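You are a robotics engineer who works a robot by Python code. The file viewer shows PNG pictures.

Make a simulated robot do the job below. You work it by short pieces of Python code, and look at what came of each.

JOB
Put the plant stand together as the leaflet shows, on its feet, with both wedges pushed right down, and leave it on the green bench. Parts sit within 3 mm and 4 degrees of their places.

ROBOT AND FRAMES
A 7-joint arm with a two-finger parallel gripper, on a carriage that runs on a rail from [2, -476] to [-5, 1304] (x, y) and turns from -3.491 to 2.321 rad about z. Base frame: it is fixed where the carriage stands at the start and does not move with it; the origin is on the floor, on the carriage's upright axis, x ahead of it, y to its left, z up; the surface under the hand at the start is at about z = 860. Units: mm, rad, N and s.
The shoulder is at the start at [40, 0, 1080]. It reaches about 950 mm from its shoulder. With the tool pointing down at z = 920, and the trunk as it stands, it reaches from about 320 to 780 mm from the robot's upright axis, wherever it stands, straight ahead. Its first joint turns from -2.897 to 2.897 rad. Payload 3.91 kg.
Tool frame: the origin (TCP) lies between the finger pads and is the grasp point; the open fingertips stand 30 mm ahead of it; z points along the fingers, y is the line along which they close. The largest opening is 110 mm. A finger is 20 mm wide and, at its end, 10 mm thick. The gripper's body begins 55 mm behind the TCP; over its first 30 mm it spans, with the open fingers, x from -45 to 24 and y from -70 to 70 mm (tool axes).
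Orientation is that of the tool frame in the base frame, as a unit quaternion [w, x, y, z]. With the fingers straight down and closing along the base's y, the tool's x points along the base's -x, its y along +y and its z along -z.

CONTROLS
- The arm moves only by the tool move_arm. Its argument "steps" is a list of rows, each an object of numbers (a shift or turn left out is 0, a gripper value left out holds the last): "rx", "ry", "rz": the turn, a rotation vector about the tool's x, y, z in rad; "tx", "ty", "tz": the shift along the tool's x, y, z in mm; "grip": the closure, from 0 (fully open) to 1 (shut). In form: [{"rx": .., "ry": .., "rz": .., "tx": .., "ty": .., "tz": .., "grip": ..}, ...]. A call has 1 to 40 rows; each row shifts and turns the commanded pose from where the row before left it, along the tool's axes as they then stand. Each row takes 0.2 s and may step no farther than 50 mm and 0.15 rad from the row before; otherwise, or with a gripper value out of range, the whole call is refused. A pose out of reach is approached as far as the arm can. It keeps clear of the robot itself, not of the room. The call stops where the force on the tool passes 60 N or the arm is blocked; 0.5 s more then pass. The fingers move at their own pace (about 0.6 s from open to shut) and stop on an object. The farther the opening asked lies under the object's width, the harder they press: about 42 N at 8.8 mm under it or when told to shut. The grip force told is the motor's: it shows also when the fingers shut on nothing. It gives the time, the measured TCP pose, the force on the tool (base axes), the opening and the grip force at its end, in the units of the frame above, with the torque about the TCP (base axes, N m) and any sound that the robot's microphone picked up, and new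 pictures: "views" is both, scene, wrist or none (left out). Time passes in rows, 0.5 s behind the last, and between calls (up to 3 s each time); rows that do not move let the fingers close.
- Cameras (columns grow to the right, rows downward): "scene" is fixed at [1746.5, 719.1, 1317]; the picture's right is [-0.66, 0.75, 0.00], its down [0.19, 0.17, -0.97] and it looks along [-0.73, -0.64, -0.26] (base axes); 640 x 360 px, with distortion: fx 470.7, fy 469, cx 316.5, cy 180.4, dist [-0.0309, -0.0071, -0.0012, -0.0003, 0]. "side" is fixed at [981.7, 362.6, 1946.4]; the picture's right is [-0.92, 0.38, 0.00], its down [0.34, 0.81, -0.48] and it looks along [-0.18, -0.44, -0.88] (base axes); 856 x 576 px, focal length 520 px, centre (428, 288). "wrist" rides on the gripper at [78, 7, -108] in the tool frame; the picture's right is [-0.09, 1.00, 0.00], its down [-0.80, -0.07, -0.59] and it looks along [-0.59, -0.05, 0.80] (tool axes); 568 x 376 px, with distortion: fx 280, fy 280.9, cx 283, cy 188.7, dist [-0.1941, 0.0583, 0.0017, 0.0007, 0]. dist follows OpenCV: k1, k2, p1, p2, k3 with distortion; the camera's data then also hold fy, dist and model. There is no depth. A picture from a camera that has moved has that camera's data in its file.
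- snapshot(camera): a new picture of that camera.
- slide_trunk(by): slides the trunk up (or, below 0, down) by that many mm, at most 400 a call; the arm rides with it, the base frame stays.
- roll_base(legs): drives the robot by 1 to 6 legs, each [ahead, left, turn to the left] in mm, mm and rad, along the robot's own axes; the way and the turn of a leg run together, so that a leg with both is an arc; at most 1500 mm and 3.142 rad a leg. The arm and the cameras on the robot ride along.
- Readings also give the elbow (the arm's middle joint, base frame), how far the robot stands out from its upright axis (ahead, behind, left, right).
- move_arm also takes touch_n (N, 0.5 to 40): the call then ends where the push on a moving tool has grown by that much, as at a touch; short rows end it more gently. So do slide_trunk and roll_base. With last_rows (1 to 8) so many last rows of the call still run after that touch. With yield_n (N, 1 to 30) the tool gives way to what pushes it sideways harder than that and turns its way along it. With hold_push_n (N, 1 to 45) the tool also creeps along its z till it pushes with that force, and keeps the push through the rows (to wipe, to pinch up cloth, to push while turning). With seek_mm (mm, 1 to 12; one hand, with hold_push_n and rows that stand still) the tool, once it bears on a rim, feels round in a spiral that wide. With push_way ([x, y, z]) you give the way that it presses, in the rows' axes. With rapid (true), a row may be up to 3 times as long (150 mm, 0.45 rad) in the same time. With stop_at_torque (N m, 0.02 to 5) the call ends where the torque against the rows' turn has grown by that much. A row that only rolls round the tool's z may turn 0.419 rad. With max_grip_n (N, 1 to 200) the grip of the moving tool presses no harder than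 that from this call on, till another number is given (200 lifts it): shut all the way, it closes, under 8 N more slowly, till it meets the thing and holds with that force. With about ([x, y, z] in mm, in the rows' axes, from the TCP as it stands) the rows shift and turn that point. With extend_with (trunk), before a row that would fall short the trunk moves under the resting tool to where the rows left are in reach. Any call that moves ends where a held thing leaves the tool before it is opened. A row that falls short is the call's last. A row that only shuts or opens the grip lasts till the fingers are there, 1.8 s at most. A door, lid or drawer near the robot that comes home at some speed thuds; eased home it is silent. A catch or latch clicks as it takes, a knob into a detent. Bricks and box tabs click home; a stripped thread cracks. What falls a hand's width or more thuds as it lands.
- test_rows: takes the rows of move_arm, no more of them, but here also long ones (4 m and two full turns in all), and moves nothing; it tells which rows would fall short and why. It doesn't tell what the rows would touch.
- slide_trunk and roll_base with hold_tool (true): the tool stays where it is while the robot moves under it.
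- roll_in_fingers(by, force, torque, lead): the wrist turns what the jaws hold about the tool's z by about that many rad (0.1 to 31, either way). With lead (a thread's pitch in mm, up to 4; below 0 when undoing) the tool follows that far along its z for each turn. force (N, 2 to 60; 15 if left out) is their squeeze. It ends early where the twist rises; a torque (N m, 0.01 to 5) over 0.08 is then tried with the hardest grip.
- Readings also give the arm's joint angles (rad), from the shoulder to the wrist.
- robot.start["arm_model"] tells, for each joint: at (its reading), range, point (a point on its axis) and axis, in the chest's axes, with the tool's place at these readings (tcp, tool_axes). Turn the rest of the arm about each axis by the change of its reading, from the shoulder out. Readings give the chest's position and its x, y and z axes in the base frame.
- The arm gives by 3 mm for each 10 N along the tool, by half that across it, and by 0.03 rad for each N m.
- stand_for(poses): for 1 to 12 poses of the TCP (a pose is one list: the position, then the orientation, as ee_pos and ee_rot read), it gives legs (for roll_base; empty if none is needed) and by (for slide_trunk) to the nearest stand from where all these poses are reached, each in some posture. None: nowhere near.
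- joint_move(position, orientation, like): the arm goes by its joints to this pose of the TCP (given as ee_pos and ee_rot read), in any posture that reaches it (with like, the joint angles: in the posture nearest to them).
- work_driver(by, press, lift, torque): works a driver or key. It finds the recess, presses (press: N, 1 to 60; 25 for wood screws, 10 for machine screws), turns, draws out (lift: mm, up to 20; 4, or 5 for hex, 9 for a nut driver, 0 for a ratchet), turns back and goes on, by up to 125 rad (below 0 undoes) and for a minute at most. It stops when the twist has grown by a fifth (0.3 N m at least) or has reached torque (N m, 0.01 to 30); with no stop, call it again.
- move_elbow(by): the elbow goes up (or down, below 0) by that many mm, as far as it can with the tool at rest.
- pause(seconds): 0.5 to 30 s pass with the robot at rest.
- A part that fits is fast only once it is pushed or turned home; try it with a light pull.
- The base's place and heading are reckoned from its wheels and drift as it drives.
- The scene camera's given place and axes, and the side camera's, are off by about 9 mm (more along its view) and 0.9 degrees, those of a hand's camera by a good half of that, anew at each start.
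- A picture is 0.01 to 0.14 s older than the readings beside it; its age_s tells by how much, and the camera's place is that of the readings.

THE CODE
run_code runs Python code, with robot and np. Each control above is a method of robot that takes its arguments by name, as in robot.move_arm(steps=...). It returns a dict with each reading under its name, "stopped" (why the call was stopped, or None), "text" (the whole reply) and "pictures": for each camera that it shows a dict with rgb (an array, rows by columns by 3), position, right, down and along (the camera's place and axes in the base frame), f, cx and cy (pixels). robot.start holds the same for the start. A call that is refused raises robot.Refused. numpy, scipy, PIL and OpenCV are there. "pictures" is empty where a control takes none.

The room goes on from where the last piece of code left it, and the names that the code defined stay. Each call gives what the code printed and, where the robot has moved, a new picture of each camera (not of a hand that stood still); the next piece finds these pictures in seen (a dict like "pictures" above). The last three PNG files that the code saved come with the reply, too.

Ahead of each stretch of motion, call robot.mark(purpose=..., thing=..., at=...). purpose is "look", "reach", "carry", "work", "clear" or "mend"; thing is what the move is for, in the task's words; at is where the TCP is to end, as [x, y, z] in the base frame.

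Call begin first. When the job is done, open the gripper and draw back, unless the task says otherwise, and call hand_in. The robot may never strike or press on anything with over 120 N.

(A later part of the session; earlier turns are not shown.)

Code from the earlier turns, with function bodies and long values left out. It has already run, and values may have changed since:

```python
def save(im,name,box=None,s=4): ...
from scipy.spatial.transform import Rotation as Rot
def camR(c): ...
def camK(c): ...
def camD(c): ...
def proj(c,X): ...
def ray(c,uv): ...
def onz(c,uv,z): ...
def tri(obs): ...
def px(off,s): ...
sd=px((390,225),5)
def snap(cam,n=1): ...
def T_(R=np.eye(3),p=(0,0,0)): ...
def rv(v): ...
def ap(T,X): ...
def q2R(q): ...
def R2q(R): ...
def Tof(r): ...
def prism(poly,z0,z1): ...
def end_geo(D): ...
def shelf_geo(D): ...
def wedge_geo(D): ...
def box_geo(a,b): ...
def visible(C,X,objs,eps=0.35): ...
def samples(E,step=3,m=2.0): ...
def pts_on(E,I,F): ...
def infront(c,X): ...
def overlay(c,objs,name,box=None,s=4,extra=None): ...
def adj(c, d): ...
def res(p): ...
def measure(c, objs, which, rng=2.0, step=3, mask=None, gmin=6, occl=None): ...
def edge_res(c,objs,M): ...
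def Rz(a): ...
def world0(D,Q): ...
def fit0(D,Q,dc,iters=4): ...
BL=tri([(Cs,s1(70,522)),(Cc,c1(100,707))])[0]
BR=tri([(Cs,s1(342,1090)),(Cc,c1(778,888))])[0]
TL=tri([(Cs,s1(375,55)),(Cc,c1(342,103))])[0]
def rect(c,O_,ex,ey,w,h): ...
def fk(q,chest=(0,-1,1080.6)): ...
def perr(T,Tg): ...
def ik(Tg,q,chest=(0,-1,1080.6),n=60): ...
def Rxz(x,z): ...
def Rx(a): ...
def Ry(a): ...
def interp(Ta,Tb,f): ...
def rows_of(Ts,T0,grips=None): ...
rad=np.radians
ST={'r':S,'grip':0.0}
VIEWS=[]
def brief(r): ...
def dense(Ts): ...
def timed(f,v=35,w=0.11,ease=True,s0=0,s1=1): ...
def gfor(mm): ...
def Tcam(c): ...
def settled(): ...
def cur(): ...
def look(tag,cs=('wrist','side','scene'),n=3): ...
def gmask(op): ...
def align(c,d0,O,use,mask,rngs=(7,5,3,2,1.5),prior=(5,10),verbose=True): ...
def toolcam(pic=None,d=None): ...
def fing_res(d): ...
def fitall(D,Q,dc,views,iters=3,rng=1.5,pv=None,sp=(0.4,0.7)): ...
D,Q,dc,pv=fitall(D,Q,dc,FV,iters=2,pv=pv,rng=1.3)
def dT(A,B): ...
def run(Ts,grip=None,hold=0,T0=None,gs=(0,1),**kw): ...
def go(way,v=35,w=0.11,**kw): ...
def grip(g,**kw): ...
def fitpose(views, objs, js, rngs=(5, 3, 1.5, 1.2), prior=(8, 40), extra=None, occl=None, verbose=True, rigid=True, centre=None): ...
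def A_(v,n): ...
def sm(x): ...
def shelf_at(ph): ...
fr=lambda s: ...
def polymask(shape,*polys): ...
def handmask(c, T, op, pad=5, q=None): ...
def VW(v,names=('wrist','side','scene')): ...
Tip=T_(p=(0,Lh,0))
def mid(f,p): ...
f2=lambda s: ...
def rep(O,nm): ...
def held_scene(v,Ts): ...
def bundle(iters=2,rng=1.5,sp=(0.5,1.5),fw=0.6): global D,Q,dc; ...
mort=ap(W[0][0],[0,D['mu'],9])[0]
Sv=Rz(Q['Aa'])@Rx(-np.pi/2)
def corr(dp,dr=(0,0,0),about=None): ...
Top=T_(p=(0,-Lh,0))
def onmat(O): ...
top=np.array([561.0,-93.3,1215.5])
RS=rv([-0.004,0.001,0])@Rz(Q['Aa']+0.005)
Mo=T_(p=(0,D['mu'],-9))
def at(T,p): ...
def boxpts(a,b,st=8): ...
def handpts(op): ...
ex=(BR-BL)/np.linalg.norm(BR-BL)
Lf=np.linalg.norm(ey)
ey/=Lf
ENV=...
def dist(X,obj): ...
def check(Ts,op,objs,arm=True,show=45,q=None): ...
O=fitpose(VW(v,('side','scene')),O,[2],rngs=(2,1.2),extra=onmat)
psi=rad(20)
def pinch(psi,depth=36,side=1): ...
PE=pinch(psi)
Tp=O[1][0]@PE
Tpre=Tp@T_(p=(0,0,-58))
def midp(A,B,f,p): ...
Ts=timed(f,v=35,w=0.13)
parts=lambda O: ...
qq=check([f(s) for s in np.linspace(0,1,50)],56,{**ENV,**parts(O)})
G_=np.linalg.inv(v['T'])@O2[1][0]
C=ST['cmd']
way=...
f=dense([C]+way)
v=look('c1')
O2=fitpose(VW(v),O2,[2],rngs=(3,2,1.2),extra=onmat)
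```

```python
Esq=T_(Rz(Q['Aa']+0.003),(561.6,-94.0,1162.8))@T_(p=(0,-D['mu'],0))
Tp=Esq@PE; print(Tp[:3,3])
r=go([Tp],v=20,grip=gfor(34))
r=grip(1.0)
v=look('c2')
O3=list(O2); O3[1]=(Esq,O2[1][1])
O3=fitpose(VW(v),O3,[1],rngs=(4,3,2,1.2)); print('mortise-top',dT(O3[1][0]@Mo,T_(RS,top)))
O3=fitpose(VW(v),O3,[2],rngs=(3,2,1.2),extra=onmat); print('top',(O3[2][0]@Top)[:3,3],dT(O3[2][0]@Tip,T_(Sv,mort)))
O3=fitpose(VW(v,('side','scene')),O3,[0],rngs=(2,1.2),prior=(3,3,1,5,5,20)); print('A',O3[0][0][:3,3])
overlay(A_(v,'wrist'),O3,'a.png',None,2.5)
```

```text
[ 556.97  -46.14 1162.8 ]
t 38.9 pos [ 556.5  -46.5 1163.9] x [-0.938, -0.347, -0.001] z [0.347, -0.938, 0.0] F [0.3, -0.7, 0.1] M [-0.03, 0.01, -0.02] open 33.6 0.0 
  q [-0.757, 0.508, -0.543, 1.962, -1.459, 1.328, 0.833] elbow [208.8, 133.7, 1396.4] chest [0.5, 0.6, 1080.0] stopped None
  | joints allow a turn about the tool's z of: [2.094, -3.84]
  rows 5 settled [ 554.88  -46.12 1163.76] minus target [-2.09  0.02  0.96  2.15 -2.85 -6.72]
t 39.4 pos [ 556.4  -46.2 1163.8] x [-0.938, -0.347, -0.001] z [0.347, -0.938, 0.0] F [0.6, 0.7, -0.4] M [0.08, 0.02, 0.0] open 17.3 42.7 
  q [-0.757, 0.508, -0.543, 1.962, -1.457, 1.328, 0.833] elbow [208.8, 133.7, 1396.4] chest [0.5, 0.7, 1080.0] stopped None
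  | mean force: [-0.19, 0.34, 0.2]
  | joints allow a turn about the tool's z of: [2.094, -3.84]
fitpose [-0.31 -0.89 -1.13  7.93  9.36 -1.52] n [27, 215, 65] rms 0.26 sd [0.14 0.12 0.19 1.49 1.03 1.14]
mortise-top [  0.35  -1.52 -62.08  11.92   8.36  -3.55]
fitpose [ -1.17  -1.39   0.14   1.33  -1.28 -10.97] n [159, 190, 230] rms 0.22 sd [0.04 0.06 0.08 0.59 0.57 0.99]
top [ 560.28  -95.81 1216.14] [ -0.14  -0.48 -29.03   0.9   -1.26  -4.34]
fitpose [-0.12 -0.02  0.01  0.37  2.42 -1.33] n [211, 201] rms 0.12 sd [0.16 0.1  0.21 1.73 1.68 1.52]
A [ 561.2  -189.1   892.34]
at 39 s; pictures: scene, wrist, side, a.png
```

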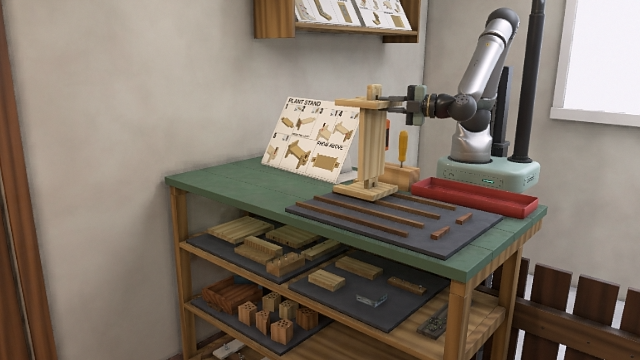

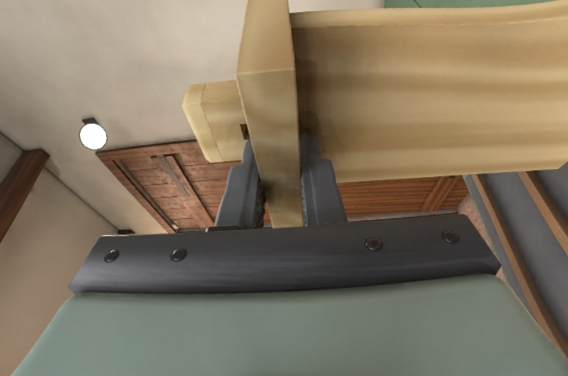

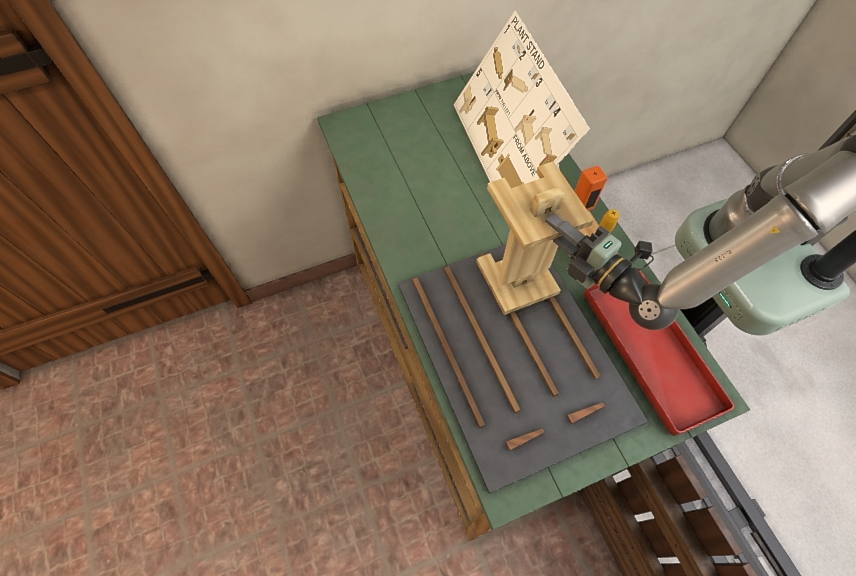

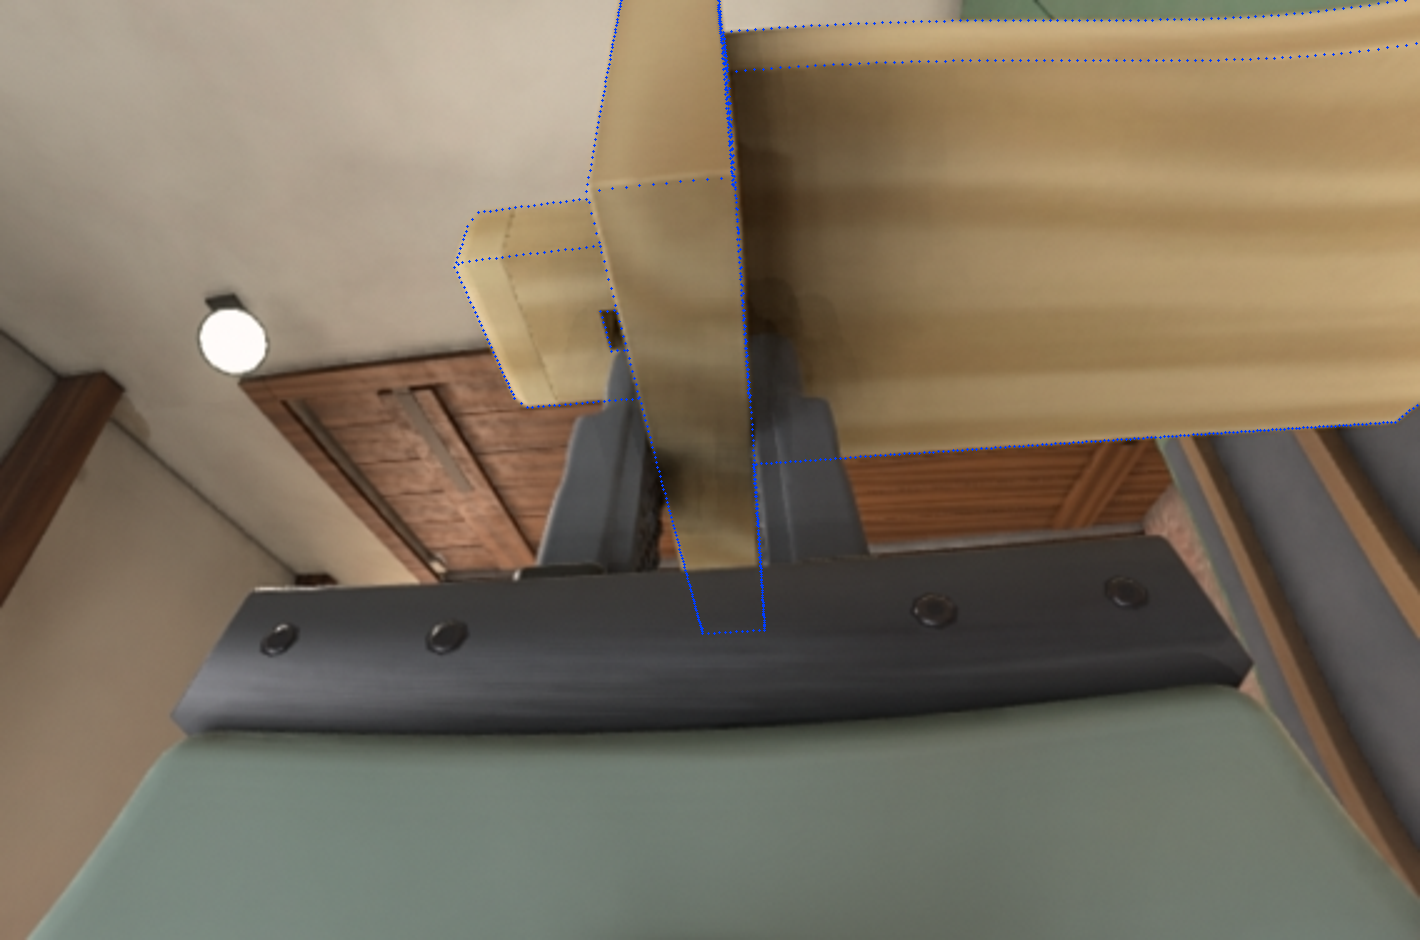

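```python
O=O3; GE=np.linalg.inv(v['T'])@O[1][0]; GS=np.linalg.inv(v['T'])@O[2][0]
Cp=ST['cmd'].copy(); axp=O[0][0][:3,0].copy(); axp[2]=0; axp/=np.linalg.norm(axp)
piv=np.array([561.2,-189.1,Q['zb']]); p0_=np.array([561,-96,885.]); dl=0.042
def about(p,ax,a): return T_(p=p)@T_(rv(np.array(ax)*a))@T_(p=-np.array(p))
def tipover(th):
    a0=min(th,dl); T=about(piv,axp,th-a0)@about(p0_,axp,a0)@Cp
    d=T[:3,3]-piv; d-=axp*(d@axp); T[:3,3]-=d/np.linalg.norm(d)*0.9*sm(th/0.15); T[2,3]-=1.0*sm((th-0.6)/0.6)
    return T
fp=lambda s: tipover(s*np.pi/2)
check([fp(s) for s in np.linspace(0,1,20)],18,ENV,show=90)
print([round(dist(ap(fp(s)@GE,boxpts((-70,0,-9),(70,150,9))),ENV['leaflet'])) for s in np.linspace(0.5,1,6)],fp(1)[:3,3])
robot.mark(purpose='carry',thing='plant stand (tip it onto its feet)',at=[598,-500,1003])
r=run(timed(fp,v=18,w=0.06,s1=25/90),hold=0)
v=look('p1')
def pred(th,v):
    return [(about(piv,axp,th-dl)@O3[0][0],O3[0][1]),(v['T']@GE,O3[1][1]),(v['T']@GS,O3[2][1]),O3[3],O3[4]]
O=pred(rad(25),v)
overlay(A_(v,'scene'),O,'a.png',(280,70,440,215),7)
```

```text
{'cam-leaflet': (49.4, 19), 'arm-leaflet': (80.2, 19)} of 20 reach 659 q [ 0.86  0.79  0.09  1.17  0.23  0.94 -0.92]
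[103, 90, 75, 57, 39, 19] [ 558.07 -463.69 1025.05]
t 41.7 pos [ 556.6 -176.9 1192.8] x [-0.937, -0.321, -0.14] z [0.35, -0.85, -0.394] F [0.6, -0.1, 3.6] M [-0.06, 0.02, 0.0] open 17.9 42.0 
  q [-0.494, 0.271, -0.579, 1.927, -1.311, 0.901, 0.585] elbow [166.5, 41.6, 1437.8] chest [0.3, 0.8, 1080.0] stopped None
  | joints allow a turn about the tool's z of: [2.443, -3.491]
  rows 9 settled [ 557.4  -175.76 1192.94] minus target [ 0.08  0.21  0.34 -2.48  2.64  2.45]
at 42 s; pictures: scene, wrist, side, a.png
```

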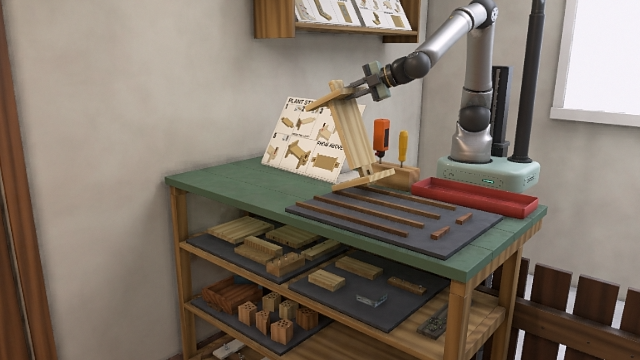

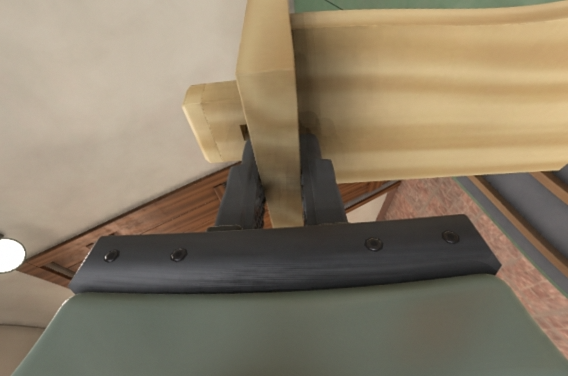

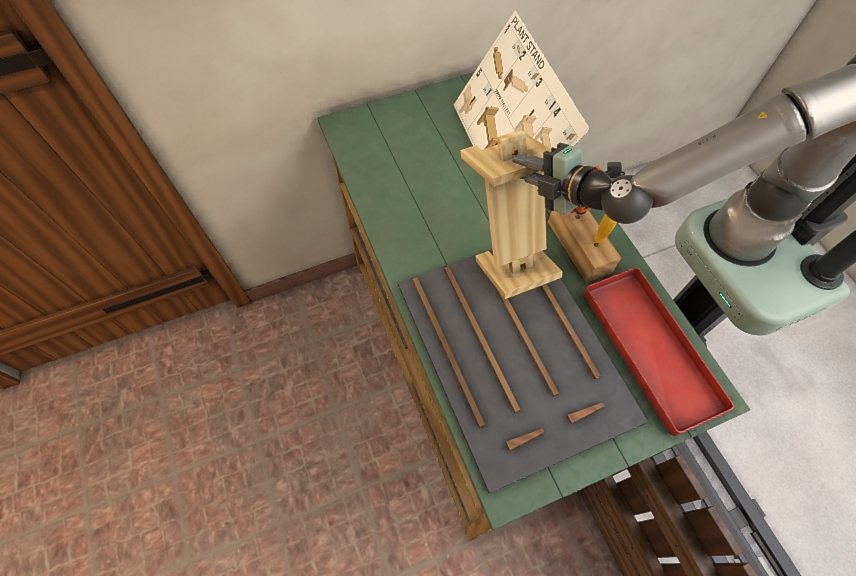

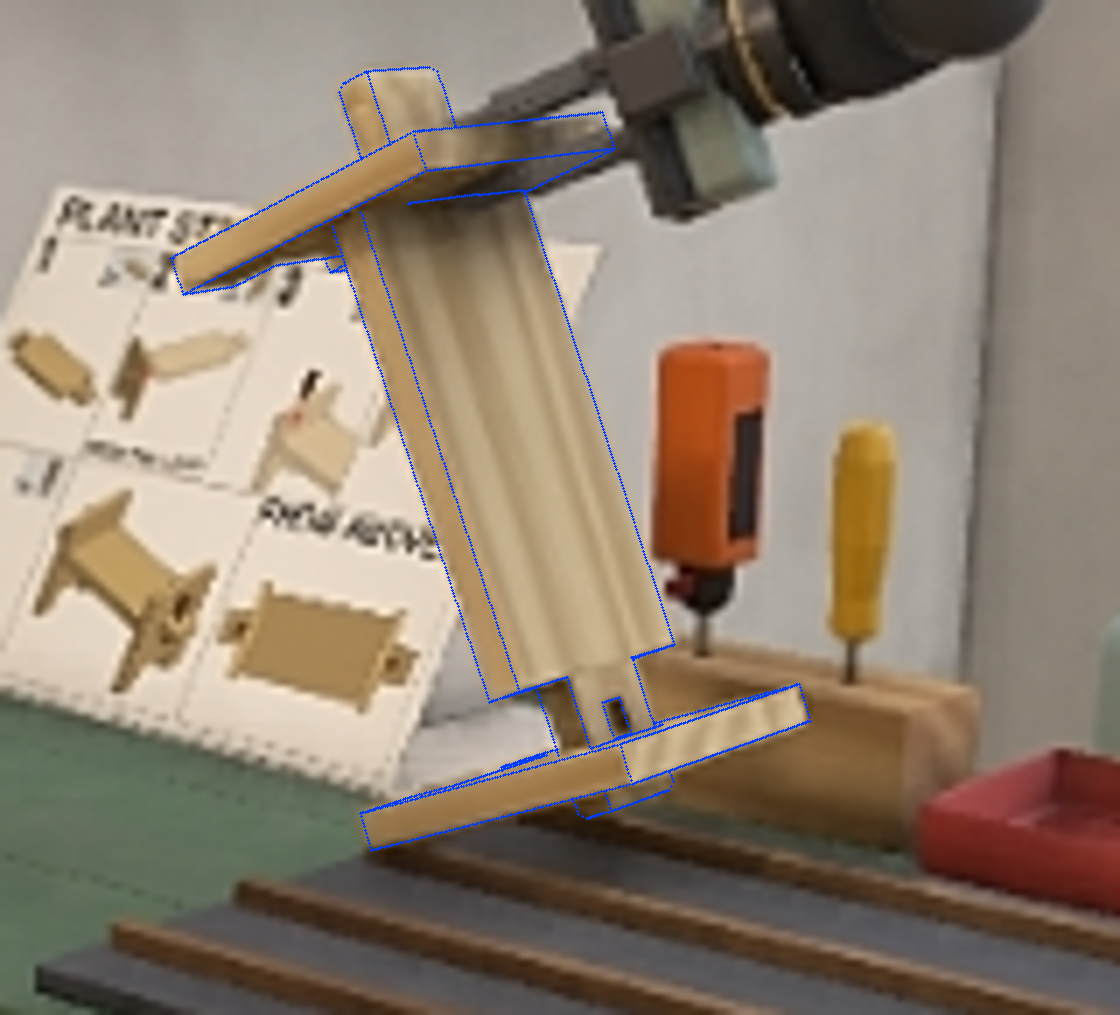

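```python
r=run(timed(fp,v=22,w=0.07,s0=25/90,s1=1.0))
v=look('p2')
O=pred(rad(90),v)
O=fitpose(VW(v),O,[2],rngs=(4,3,2,1.2)); O=fitpose(VW(v,('side','scene')),O,[0],rngs=(3,2,1.2)); O=fitpose(VW(v),O,[1],rngs=(3,2,1.2))
def rel(O):
    Si=np.linalg.inv(O[2][0])
    for j,n in((1,'E'),(0,'F')):
        T=Si@O[j][0]; print(n,'mortise centre in shelf',ap(T,[0,D['mu'],0])[0],'tilt',Rot.from_matrix(T[:3,:3]@Rx(np.pi/2).T).as_rotvec()*1e3,'feet',O[j][0][:3,3])
    print('shelf',O[2][0][:3,3],O[2][0][:3,1].round(4).tolist(),O[2][0][:3,0].round(4).tolist())
rel(O)
overlay(A_(v,'scene'),O,'a.png',(250,110,410,215),8)
overlay(A_(v,'side'),O,'b.png',(410,120,580,290),7)
```

```text
t 45.8 pos [ 558.7 -463.4 1025.5] x [-0.938, -0.001, -0.347] z [0.347, -0.004, -0.938] F [0.1, -0.3, -2.9] M [0.0, 0.01, -0.04] open 17.9 41.6 
  q [0.827, 0.791, 0.045, 1.175, 0.267, 0.939, -0.932] elbow [241.8, -216.1, 1318.8] chest [0.4, 0.6, 1080.0] stopped None
  | joints allow a turn about the tool's z of: [4.363, -2.618]
  rows 18 settled [ 557.67 -462.5  1024.75] minus target [-0.39  1.18 -0.3  -6.08  4.   -7.6 ]
fitpose [-1.1   0.    1.58 20.08  6.09 11.33] n [169, 222, 174] rms 0.32 sd [0.04 0.09 0.06 0.74 0.9  0.62]
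fitpose [ 0.16  1.07 -0.87 12.54  1.61 -1.55] n [234, 147] rms 0.19 sd [0.28 0.27 0.42 1.35 2.02 1.32]
fitpose [ -1.26  -3.87  -0.89 -16.92  10.59 -25.9 ] n [38, 116, 125] rms 0.39 sd [0.28 0.24 0.28 1.84 2.52 2.45]
E mortise centre in shelf [   0.58 -120.56    0.78] tilt [-29.88  -1.22 -26.66] feet [ 563.58 -465.8   880.71]
F mortise centre in shelf [  0.2  149.71  -0.14] tilt [-43.73  -4.18  -2.07] feet [ 561.38 -196.85  883.01]
shelf [ 562.51 -343.54  975.47] [-0.0079, 0.9999, 0.0118] [1.0, 0.008, -0.0059]
at 46 s; pictures: scene, wrist, side, a.png, b.png
```

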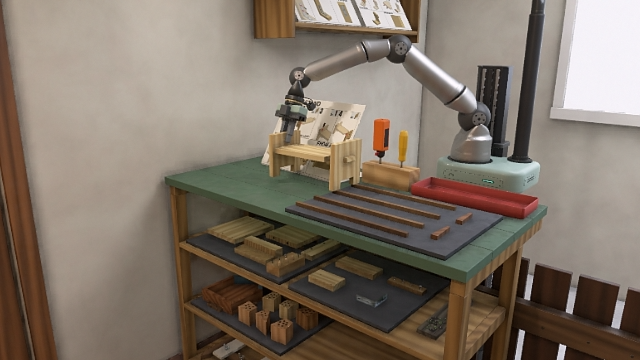

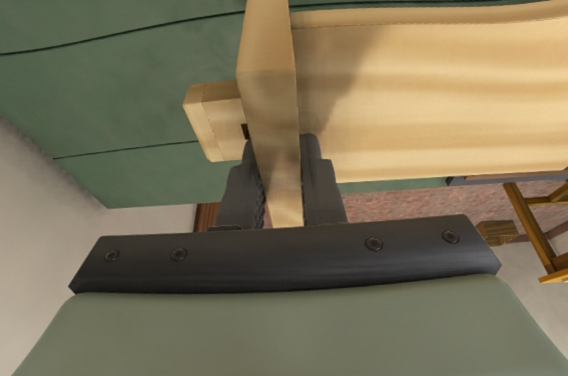

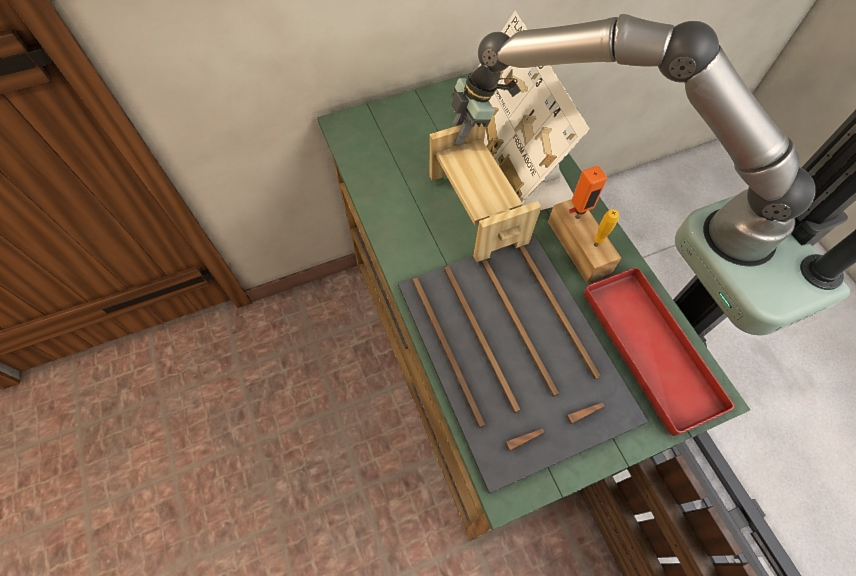

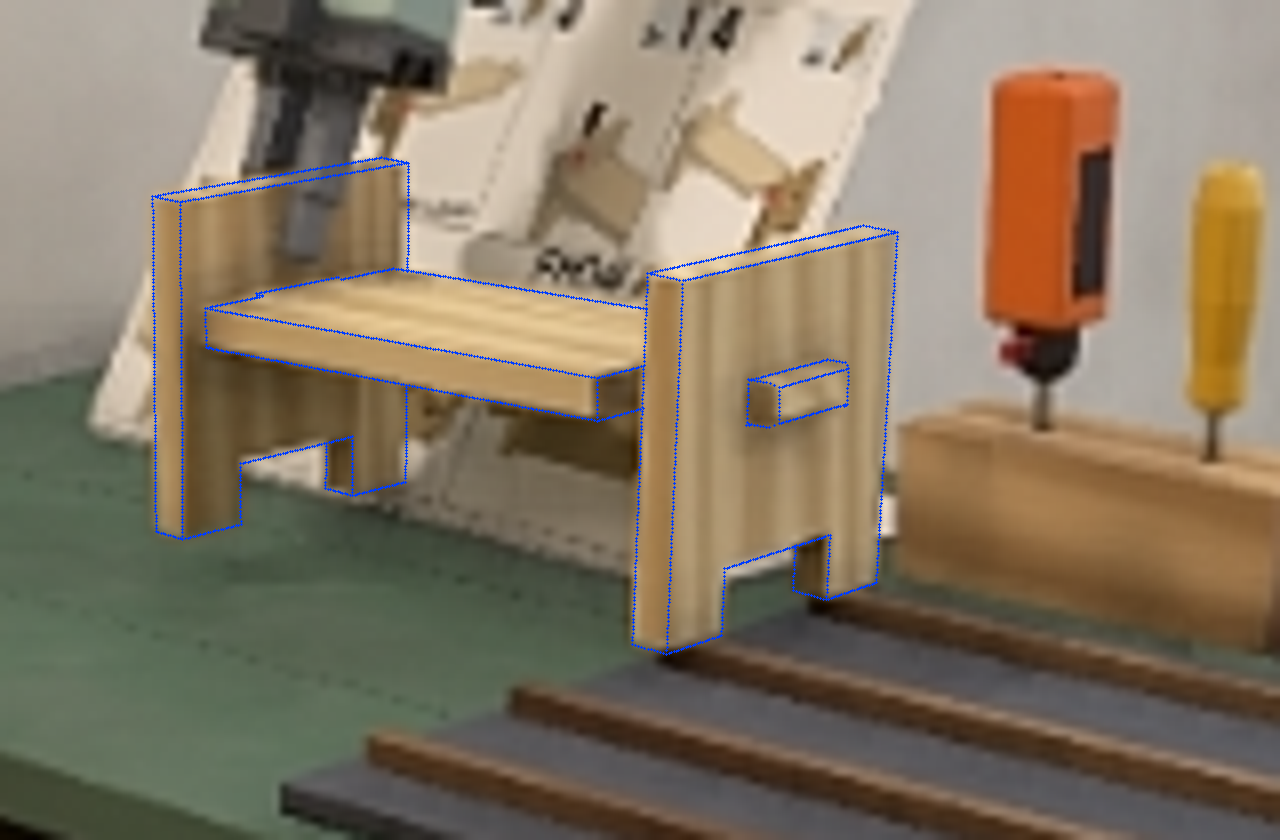

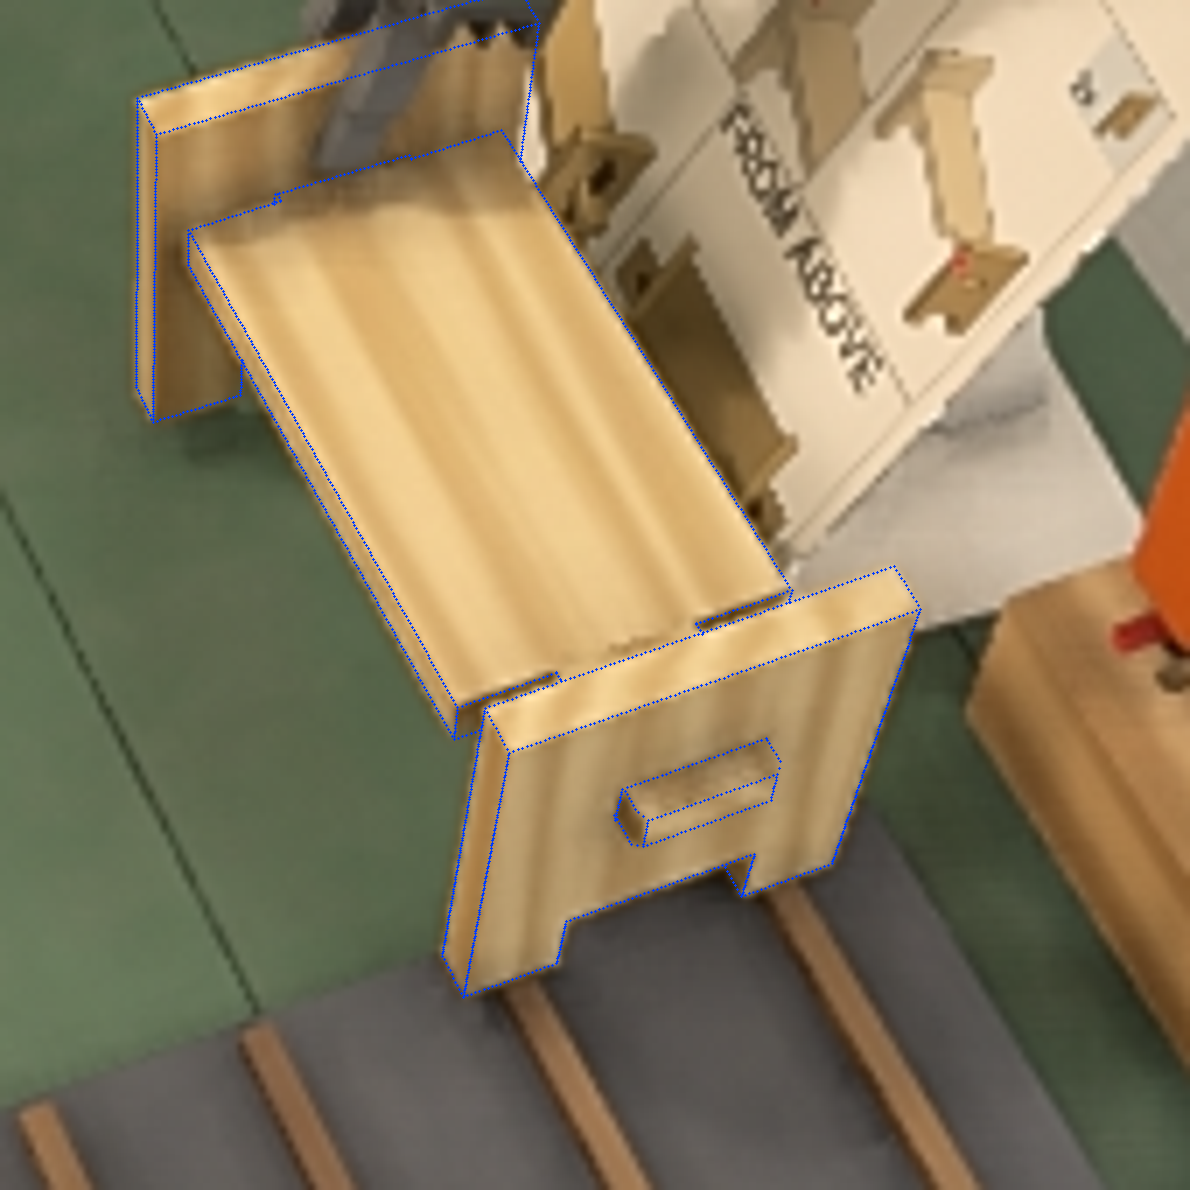

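```python
Cs=A_(v,'side')
print('bench',onz(Cs,[(318,117),(493,528),(750,408),(375,250)],861)); print('mat',onz(Cs,[sd(42,297),sd(720,48)],871.3))
c_=A_(v,'scene'); print('bench by scene',onz(c_,[(165,178),(464,271)],861))
yaw=-rad(35); Ef=np.array([603,-503.])
C=ST['cmd']; Em=ap(C@GE,[0,D['mu'],0])[0]; print(Em, ap(v['T']@GE,[0,0,0]))
y0=np.arctan2(-O[2][0][0,1],O[2][0][1,1]); print('yaw now',y0)
def carryT(pitch,dz,f):
    return T_(p=np.r_[Em[:2]+(Ef-Em[:2])*f,Em[2]+dz])@T_(Rz((yaw-y0)*f))@T_(rv(axp*pitch))@T_(p=-Em)@C
way=[carryT(0.09,4,0),carryT(0.125,9,0.1),carryT(0.125,9,0.6),carryT(0.12,2,0.95),carryT(0.09,-8,1),carryT(0.0,-16,1)]
f=dense([C]+way)
Ts=[f(s) for s in np.linspace(0,1,25)]
check(Ts,18,ENV,show=90)
GF=np.linalg.inv(C)@O[0][0]; Xe=boxpts((-70,0,-9),(70,150,9))
for T in Ts[::2]:
    p=Rot.from_matrix(T[:3,:3]@C[:3,:3].T).apply([0,1,0])[2]; Tf=T@np.linalg.inv(C)@about(Em,axp,-min(p,0.1))@O[0][0]
    print(round(p,3),Tf[:3,3],[round(dist(ap(Tf,Xe),ENV[k])) for k in('battens','mat','bench','leaflet')],round(dist(ap(T@GE,Xe),ENV['leaflet'])),ap(Tf,Xe)[:,0].max().round())
print(robot.test_rows(steps=rows_of(timed(f,v=12,w=0.05),C))['text'])
```

```text
bench [[ 840.21 -806.48  861.  ]
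 [ 836.82  344.43  861.  ]
 [ 241.69  339.98  861.  ]
 [ 837.95 -322.64  861.  ]]
mat [[ 820.66 -207.72  871.3 ]
 [ 462.63 -212.91  871.3 ]]
bench by scene [[ 858.33 -781.88  861.  ]
 [ 841.48  342.99  861.  ]]
[ 564.88 -462.65  976.07] [[ 564.85 -461.93  881.6 ]]
yaw now 0.007915707181550616
{'cam-leaflet': (49.4, 0), 'arm-leaflet': (67.8, 23)} of 25 reach 695 q [ 0.72  0.92 -0.05  0.98  0.11  0.9  -0.18]
0.0 [ 561.38 -196.85  883.01] [-1, 12, 22, 79] 19 632.0
0.074 [ 561.37 -196.39  885.9 ] [2, 14, 24, 79] 21 632.0
0.119 [ 573.53 -197.54  896.28] [13, 25, 35, 83] 26 644.0
0.125 [ 595.98 -203.01  898.68] [15, 28, 38, 90] 30 667.0
0.125 [ 618.26 -209.91  898.68] [15, 28, 38, 100] 35 689.0
0.125 [ 641.05 -217.94  898.68] [15, 28, 38, 111] 39 712.0
0.125 [ 663.72 -227.25  898.68] [15, 28, 38, 125] 44 734.0
0.125 [ 685.71 -237.88  898.65] [16, 28, 37, 141] 50 755.0
0.124 [ 708.31 -251.04  897.55] [29, 27, 36, 159] 55 776.0
0.123 [ 729.8  -265.19  894.74] [27, 25, 34, 177] 60 796.0
0.119 [ 747.22 -276.78  890.01] [26, 25, 29, 193] 64 812.0
0.073 [ 754.64 -284.89  872.43] [31, 23, 11, 198] 63 820.0
0.0 [ 754.33 -284.46  867.01] [30, 23, 6, 197] 58 820.0
every row is in reach
at 46 s; pictures: scene, wrist, side
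```

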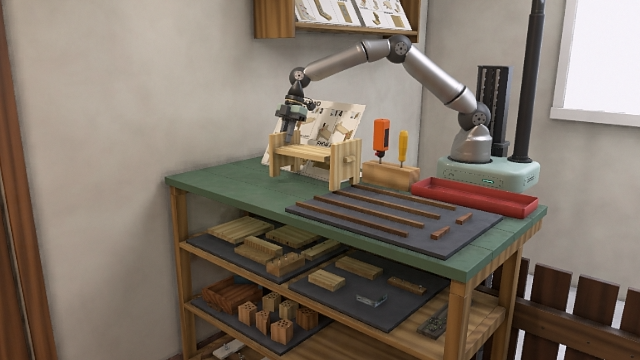

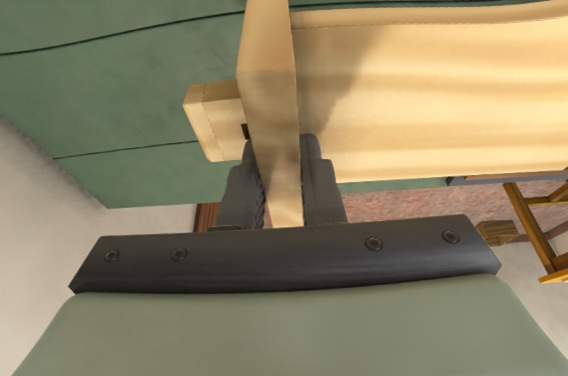

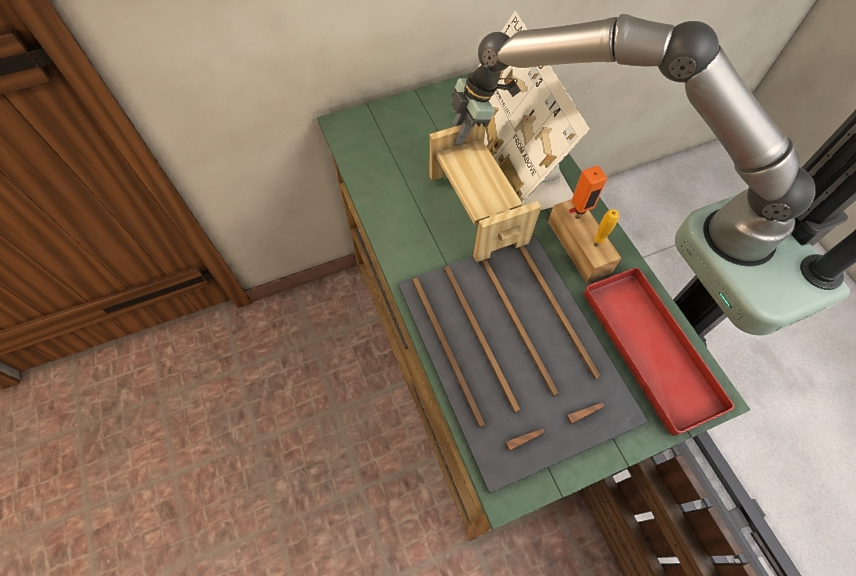

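```python
Ccar=C.copy()
r=go([carryT(0.125,9,0.03)],v=8,w=0.035)
v=look('p3')
Dl=v['T']@np.linalg.inv(VIEWS[-2]['T']); Op=O
O=[(Dl@about(Em,axp,-0.08)@Op[0][0],Op[0][1]),(v['T']@GE,Op[1][1]),(Dl@about(Em,axp,-0.08)@Op[2][0],Op[2][1]),Op[3],Op[4]]
O=fitpose(VW(v),O,[0,2],rngs=(7,5,3,2,1.2),centre=Em); O=fitpose(VW(v,('side','scene')),O,[0],rngs=(3,2,1.2)); rel(O)
overlay(A_(v,'scene'),O,'a.png',(250,110,410,215),8)
```

```text
t 47.0 pos [ 559.5 -471.9 1030.5] x [-0.938, 0.052, -0.343] z [0.346, 0.086, -0.934] F [0.3, -0.1, -5.6] M [-0.84, 0.05, -0.02] open 17.9 42.3 
  q [0.862, 0.848, 0.066, 1.052, 0.305, 1.08, -0.908] elbow [244.5, -233.6, 1304.8] chest [0.7, 0.5, 1080.0] stopped None
  | joints allow a turn about the tool's z of: [4.189, -2.618]
  rows 5 settled [ 558.84 -470.1  1031.  ] minus target [ -0.26   0.77  -2.54 -26.73   5.21  -4.96]
fitpose [ 0.05 -0.06 -0.26  6.08  5.63  1.53] n [149, 467, 330] rms 0.34 sd [0.07 0.07 0.09 0.56 0.87 0.45]
fitpose [ 0.99  2.94 -0.75 28.64 -4.3  -1.42] n [232, 156] rms 0.22 sd [0.25 0.24 0.33 1.4  1.93 1.39]
E mortise centre in shelf [   0.74 -118.14    2.  ] tilt [ 60.92 -17.97  -1.83] feet [ 566.24 -454.8   888.79]
F mortise centre in shelf [  0.79 149.92  -0.92] tilt [-15.05  -8.29  -3.14] feet [ 567.18 -193.99  896.6 ]
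shelf [ 565.62 -346.33  985.36] [0.0071, 0.9991, 0.0418] [0.9999, -0.0066, -0.0114]
at 47 s; pictures: scene, wrist, side, a.png
```

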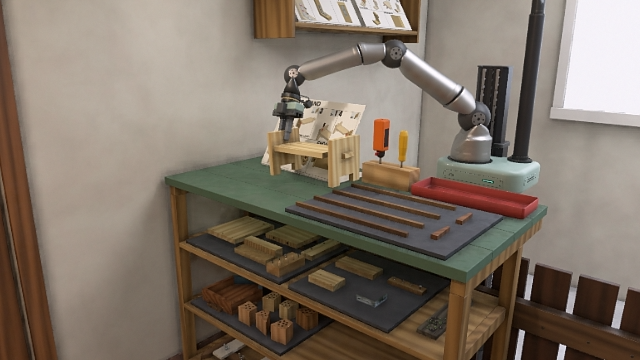

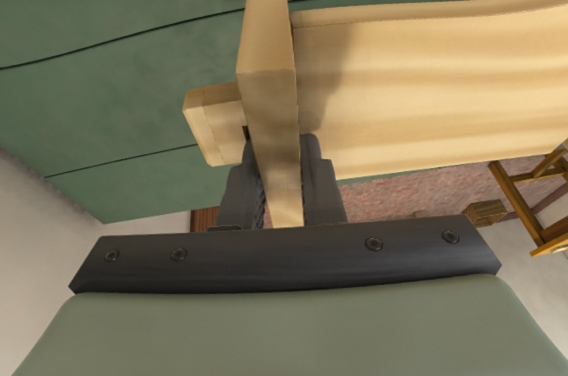

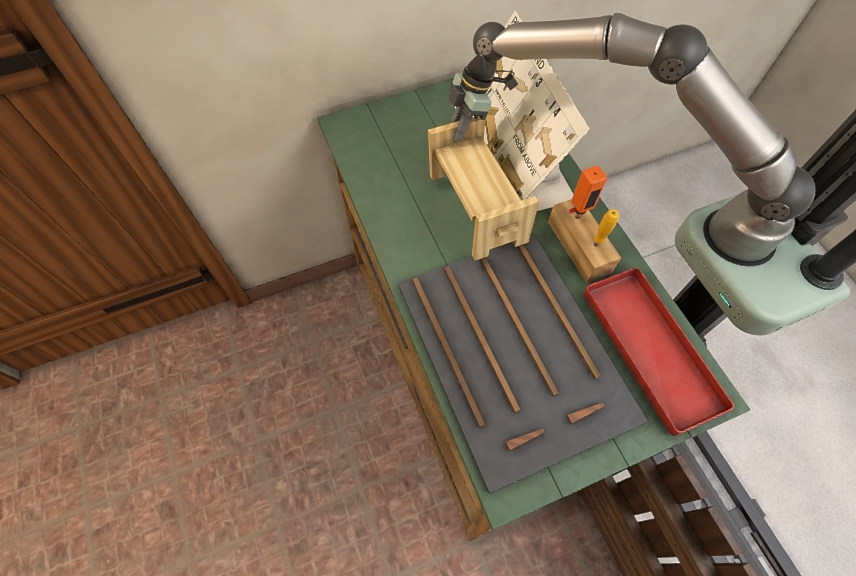

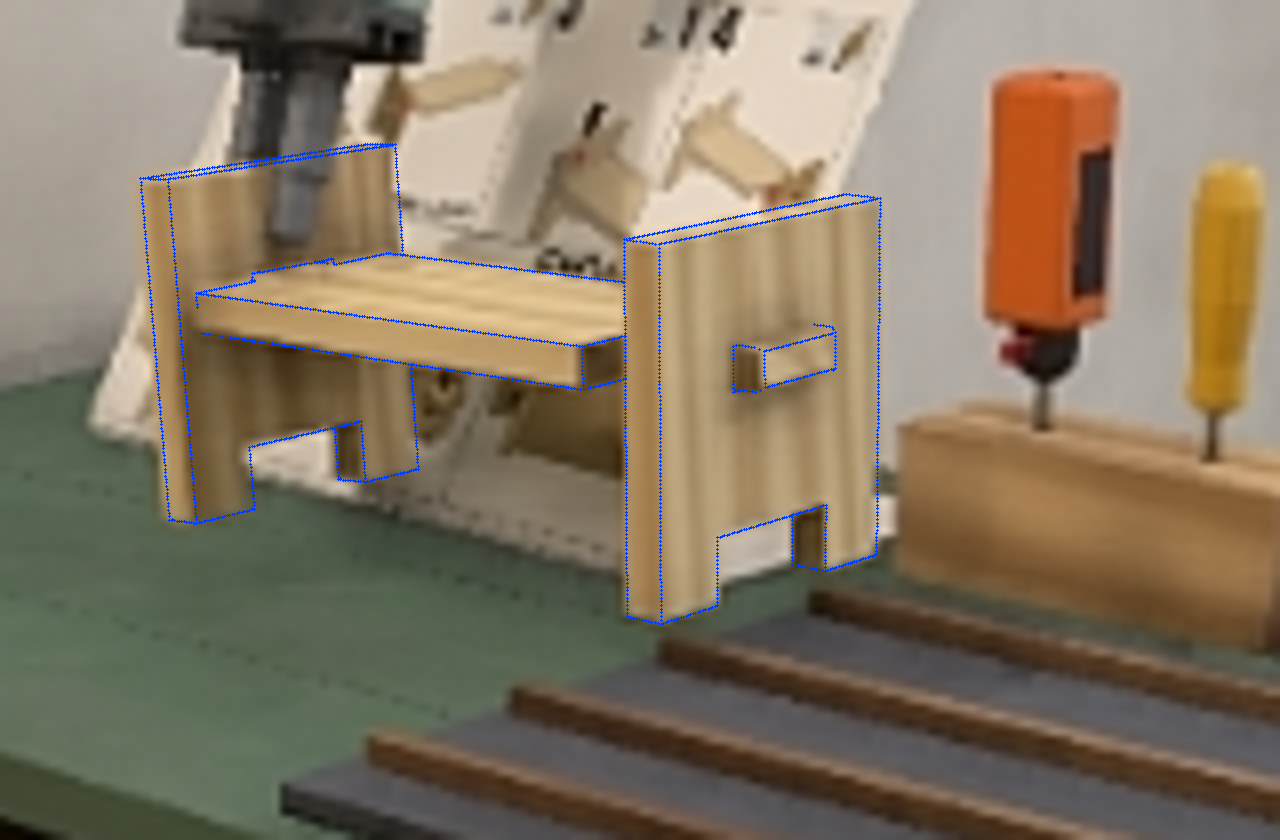

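```python
C=Ccar
way=[carryT(0.125,9,0.55),carryT(0.12,3,0.95),carryT(0.10,-7,1),carryT(0.015,-15,1)]
r=go(way,v=12,w=0.055)
v=look('p4')
Dl=v['T']@np.linalg.inv(VIEWS[-3]['T'])
O=[(Dl@Op[0][0],Op[0][1]),(v['T']@GE,Op[1][1]),(Dl@Op[2][0],Op[2][1]),Op[3],Op[4]]
O=fitpose(VW(v),O,[0,2],rngs=(7,5,3,2,1.2),centre=ap(O[1][0],[0,94,0])[0]); O=fitpose(VW(v,('side','scene')),O,[0],rngs=(4,3,2,1.2)); O=fitpose(VW(v),O,[1],rngs=(3,2,1.2)); rel(O); print('E by arm',(v['T']@GE)[:3,3],(v['T']@GE)[:3,1].round(3).tolist())
overlay(A_(v,'scene'),O,'a.png',(220,120,350,220),10)
```

```text
t 50.3 pos [ 595.1 -500.4 1011.9] x [-0.762, 0.55, -0.342] z [0.296, -0.173, -0.939] F [-0.2, 0.1, -4.0] M [-0.28, 0.22, 0.0] open 17.9 42.4 
  q [0.677, 0.925, -0.171, 0.97, 0.267, 0.923, -0.265] elbow [289.6, -208.6, 1281.3] chest [0.8, 0.5, 1080.0] stopped None
  | joints allow a turn about the tool's z of: [3.491, -3.142]
  rows 14 settled [ 595.65 -501.28 1011.76] minus target [-0.77 -0.78  1.73 17.01 -3.06  0.83]
fitpose [  0.3    0.21   0.05 -61.73  39.57   2.41] n [154, 192, 172] rms 0.37 sd [0.07 0.12 0.14 0.79 1.06 0.67]
fitpose [  1.62   1.65  -0.88  42.91 -41.     3.5 ] n [167, 79] rms 0.21 sd [0.22 0.27 0.29 2.15 2.42 3.45]
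fitpose [-4.01  0.3  -1.6   1.18 22.87 -7.34] n [37, 44, 21] rms 0.22 sd [0.38 0.37 0.24 2.42 2.37 2.05]
E mortise centre in shelf [  -0.95 -119.49   -0.01] tilt [ 48.28  10.   -10.47] feet [ 600.5  -500.05  867.11]
F mortise centre in shelf [ -0.31 146.5   -0.88] tilt [ 14.83 -13.88   1.23] feet [ 751.25 -284.86  859.62]
shelf [ 668.75 -404.71  958.26] [0.5646, 0.825, -0.0247] [0.8251, -0.5649, -0.0065]
E by arm [ 604.51 -500.35  868.71] [-0.023, -0.028, 0.999]
at 50 s; pictures: scene, wrist, side, a.png
```

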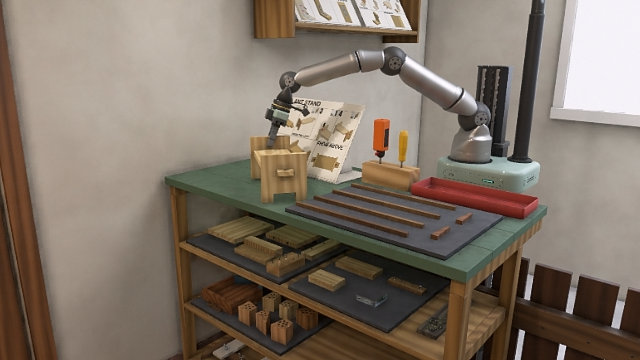

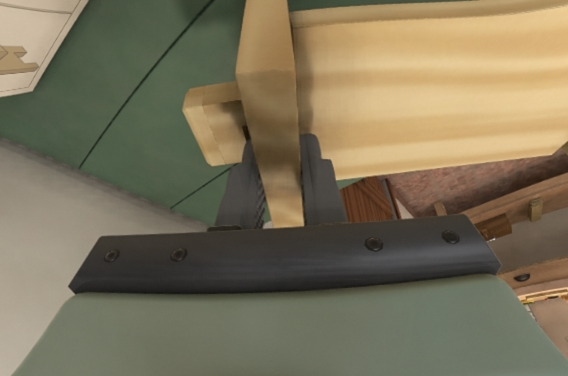

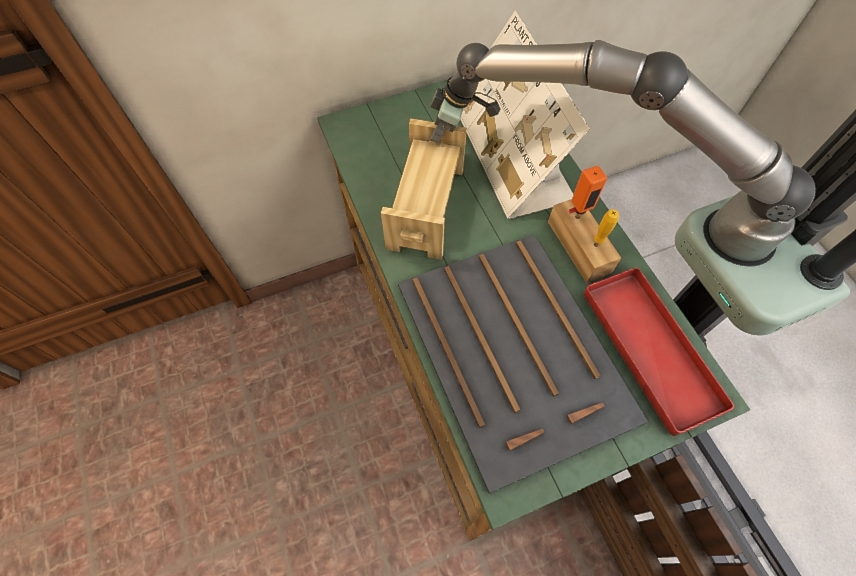

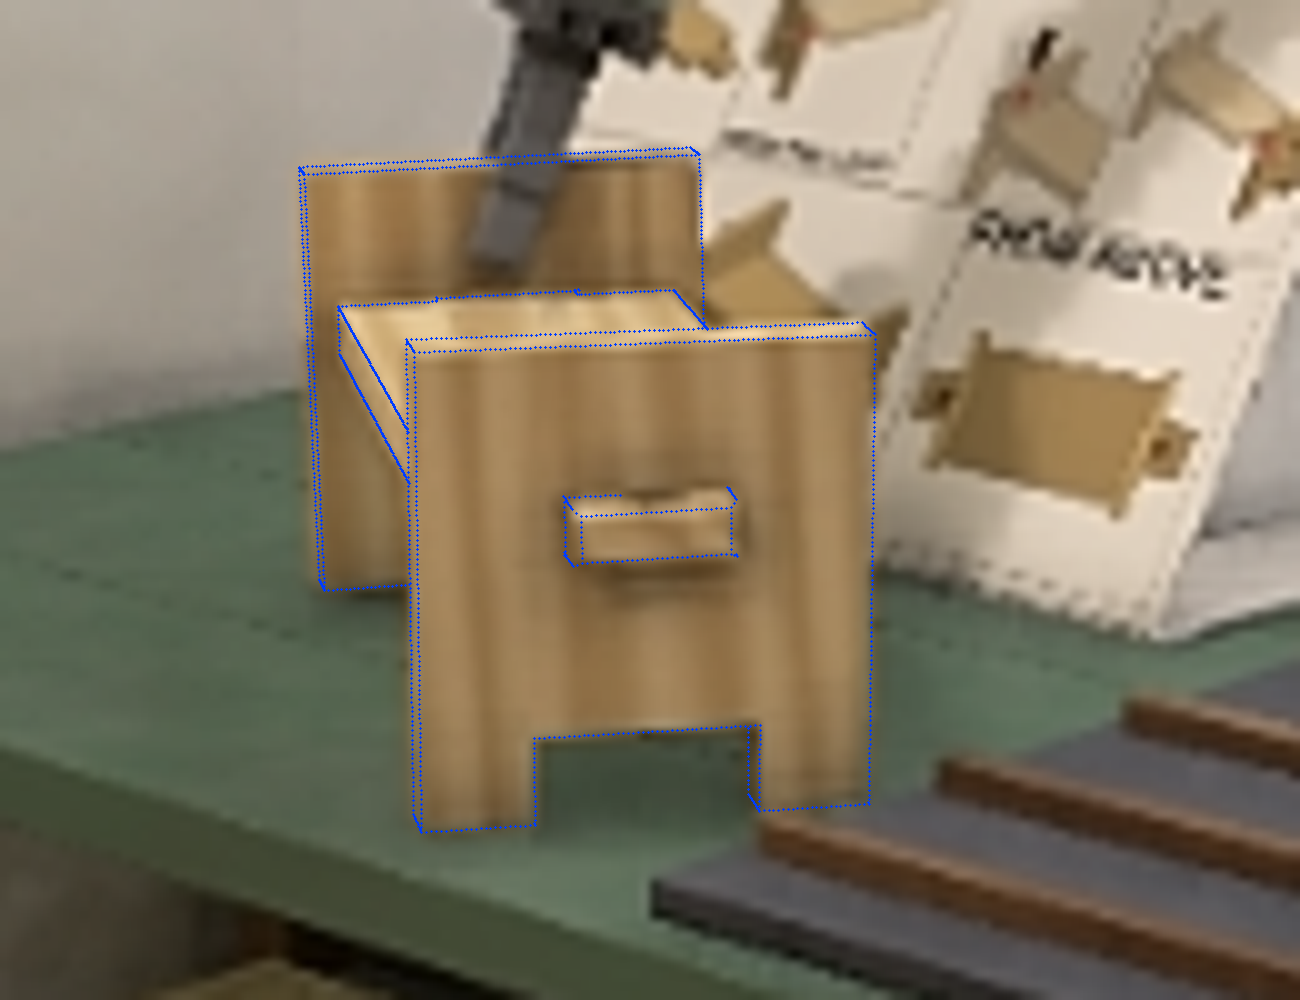

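```python
r=run([carryT(0.005,-17.5,1),carryT(-0.005,-19.5,1),carryT(-0.008,-21,1),carryT(-0.008,-22,1)],touch_n=7,hold=2)
v=look('p5'); print('E by arm',(v['T']@GE)[:3,3],(v['T']@GE)[:3,1].round(3).tolist())
```

```text
t 51.9 pos [ 595.2 -500.1 1002. ] x [-0.769, 0.539, -0.344] z [0.279, -0.202, -0.939] F [-0.5, -0.4, -3.5] M [0.0, -0.01, -0.06] open 17.9 42.1 
  q [0.653, 0.925, -0.19, 0.995, 0.244, 0.892, -0.251] elbow [294.5, -202.9, 1281.5] chest [0.6, 0.7, 1080.0] stopped None
  | mean force: [-0.3, -0.25, -2.97]
  | joints allow a turn about the tool's z of: [3.491, -3.142]
  rows 6 settled [ 596.18 -499.53 1004.45] minus target [-0.9   0.05  1.39  5.02  2.41  2.55]
E by arm [ 602.36 -502.99  861.3 ] [-0.004, 0.003, 1.0]
at 52 s; pictures: scene, wrist, side
```

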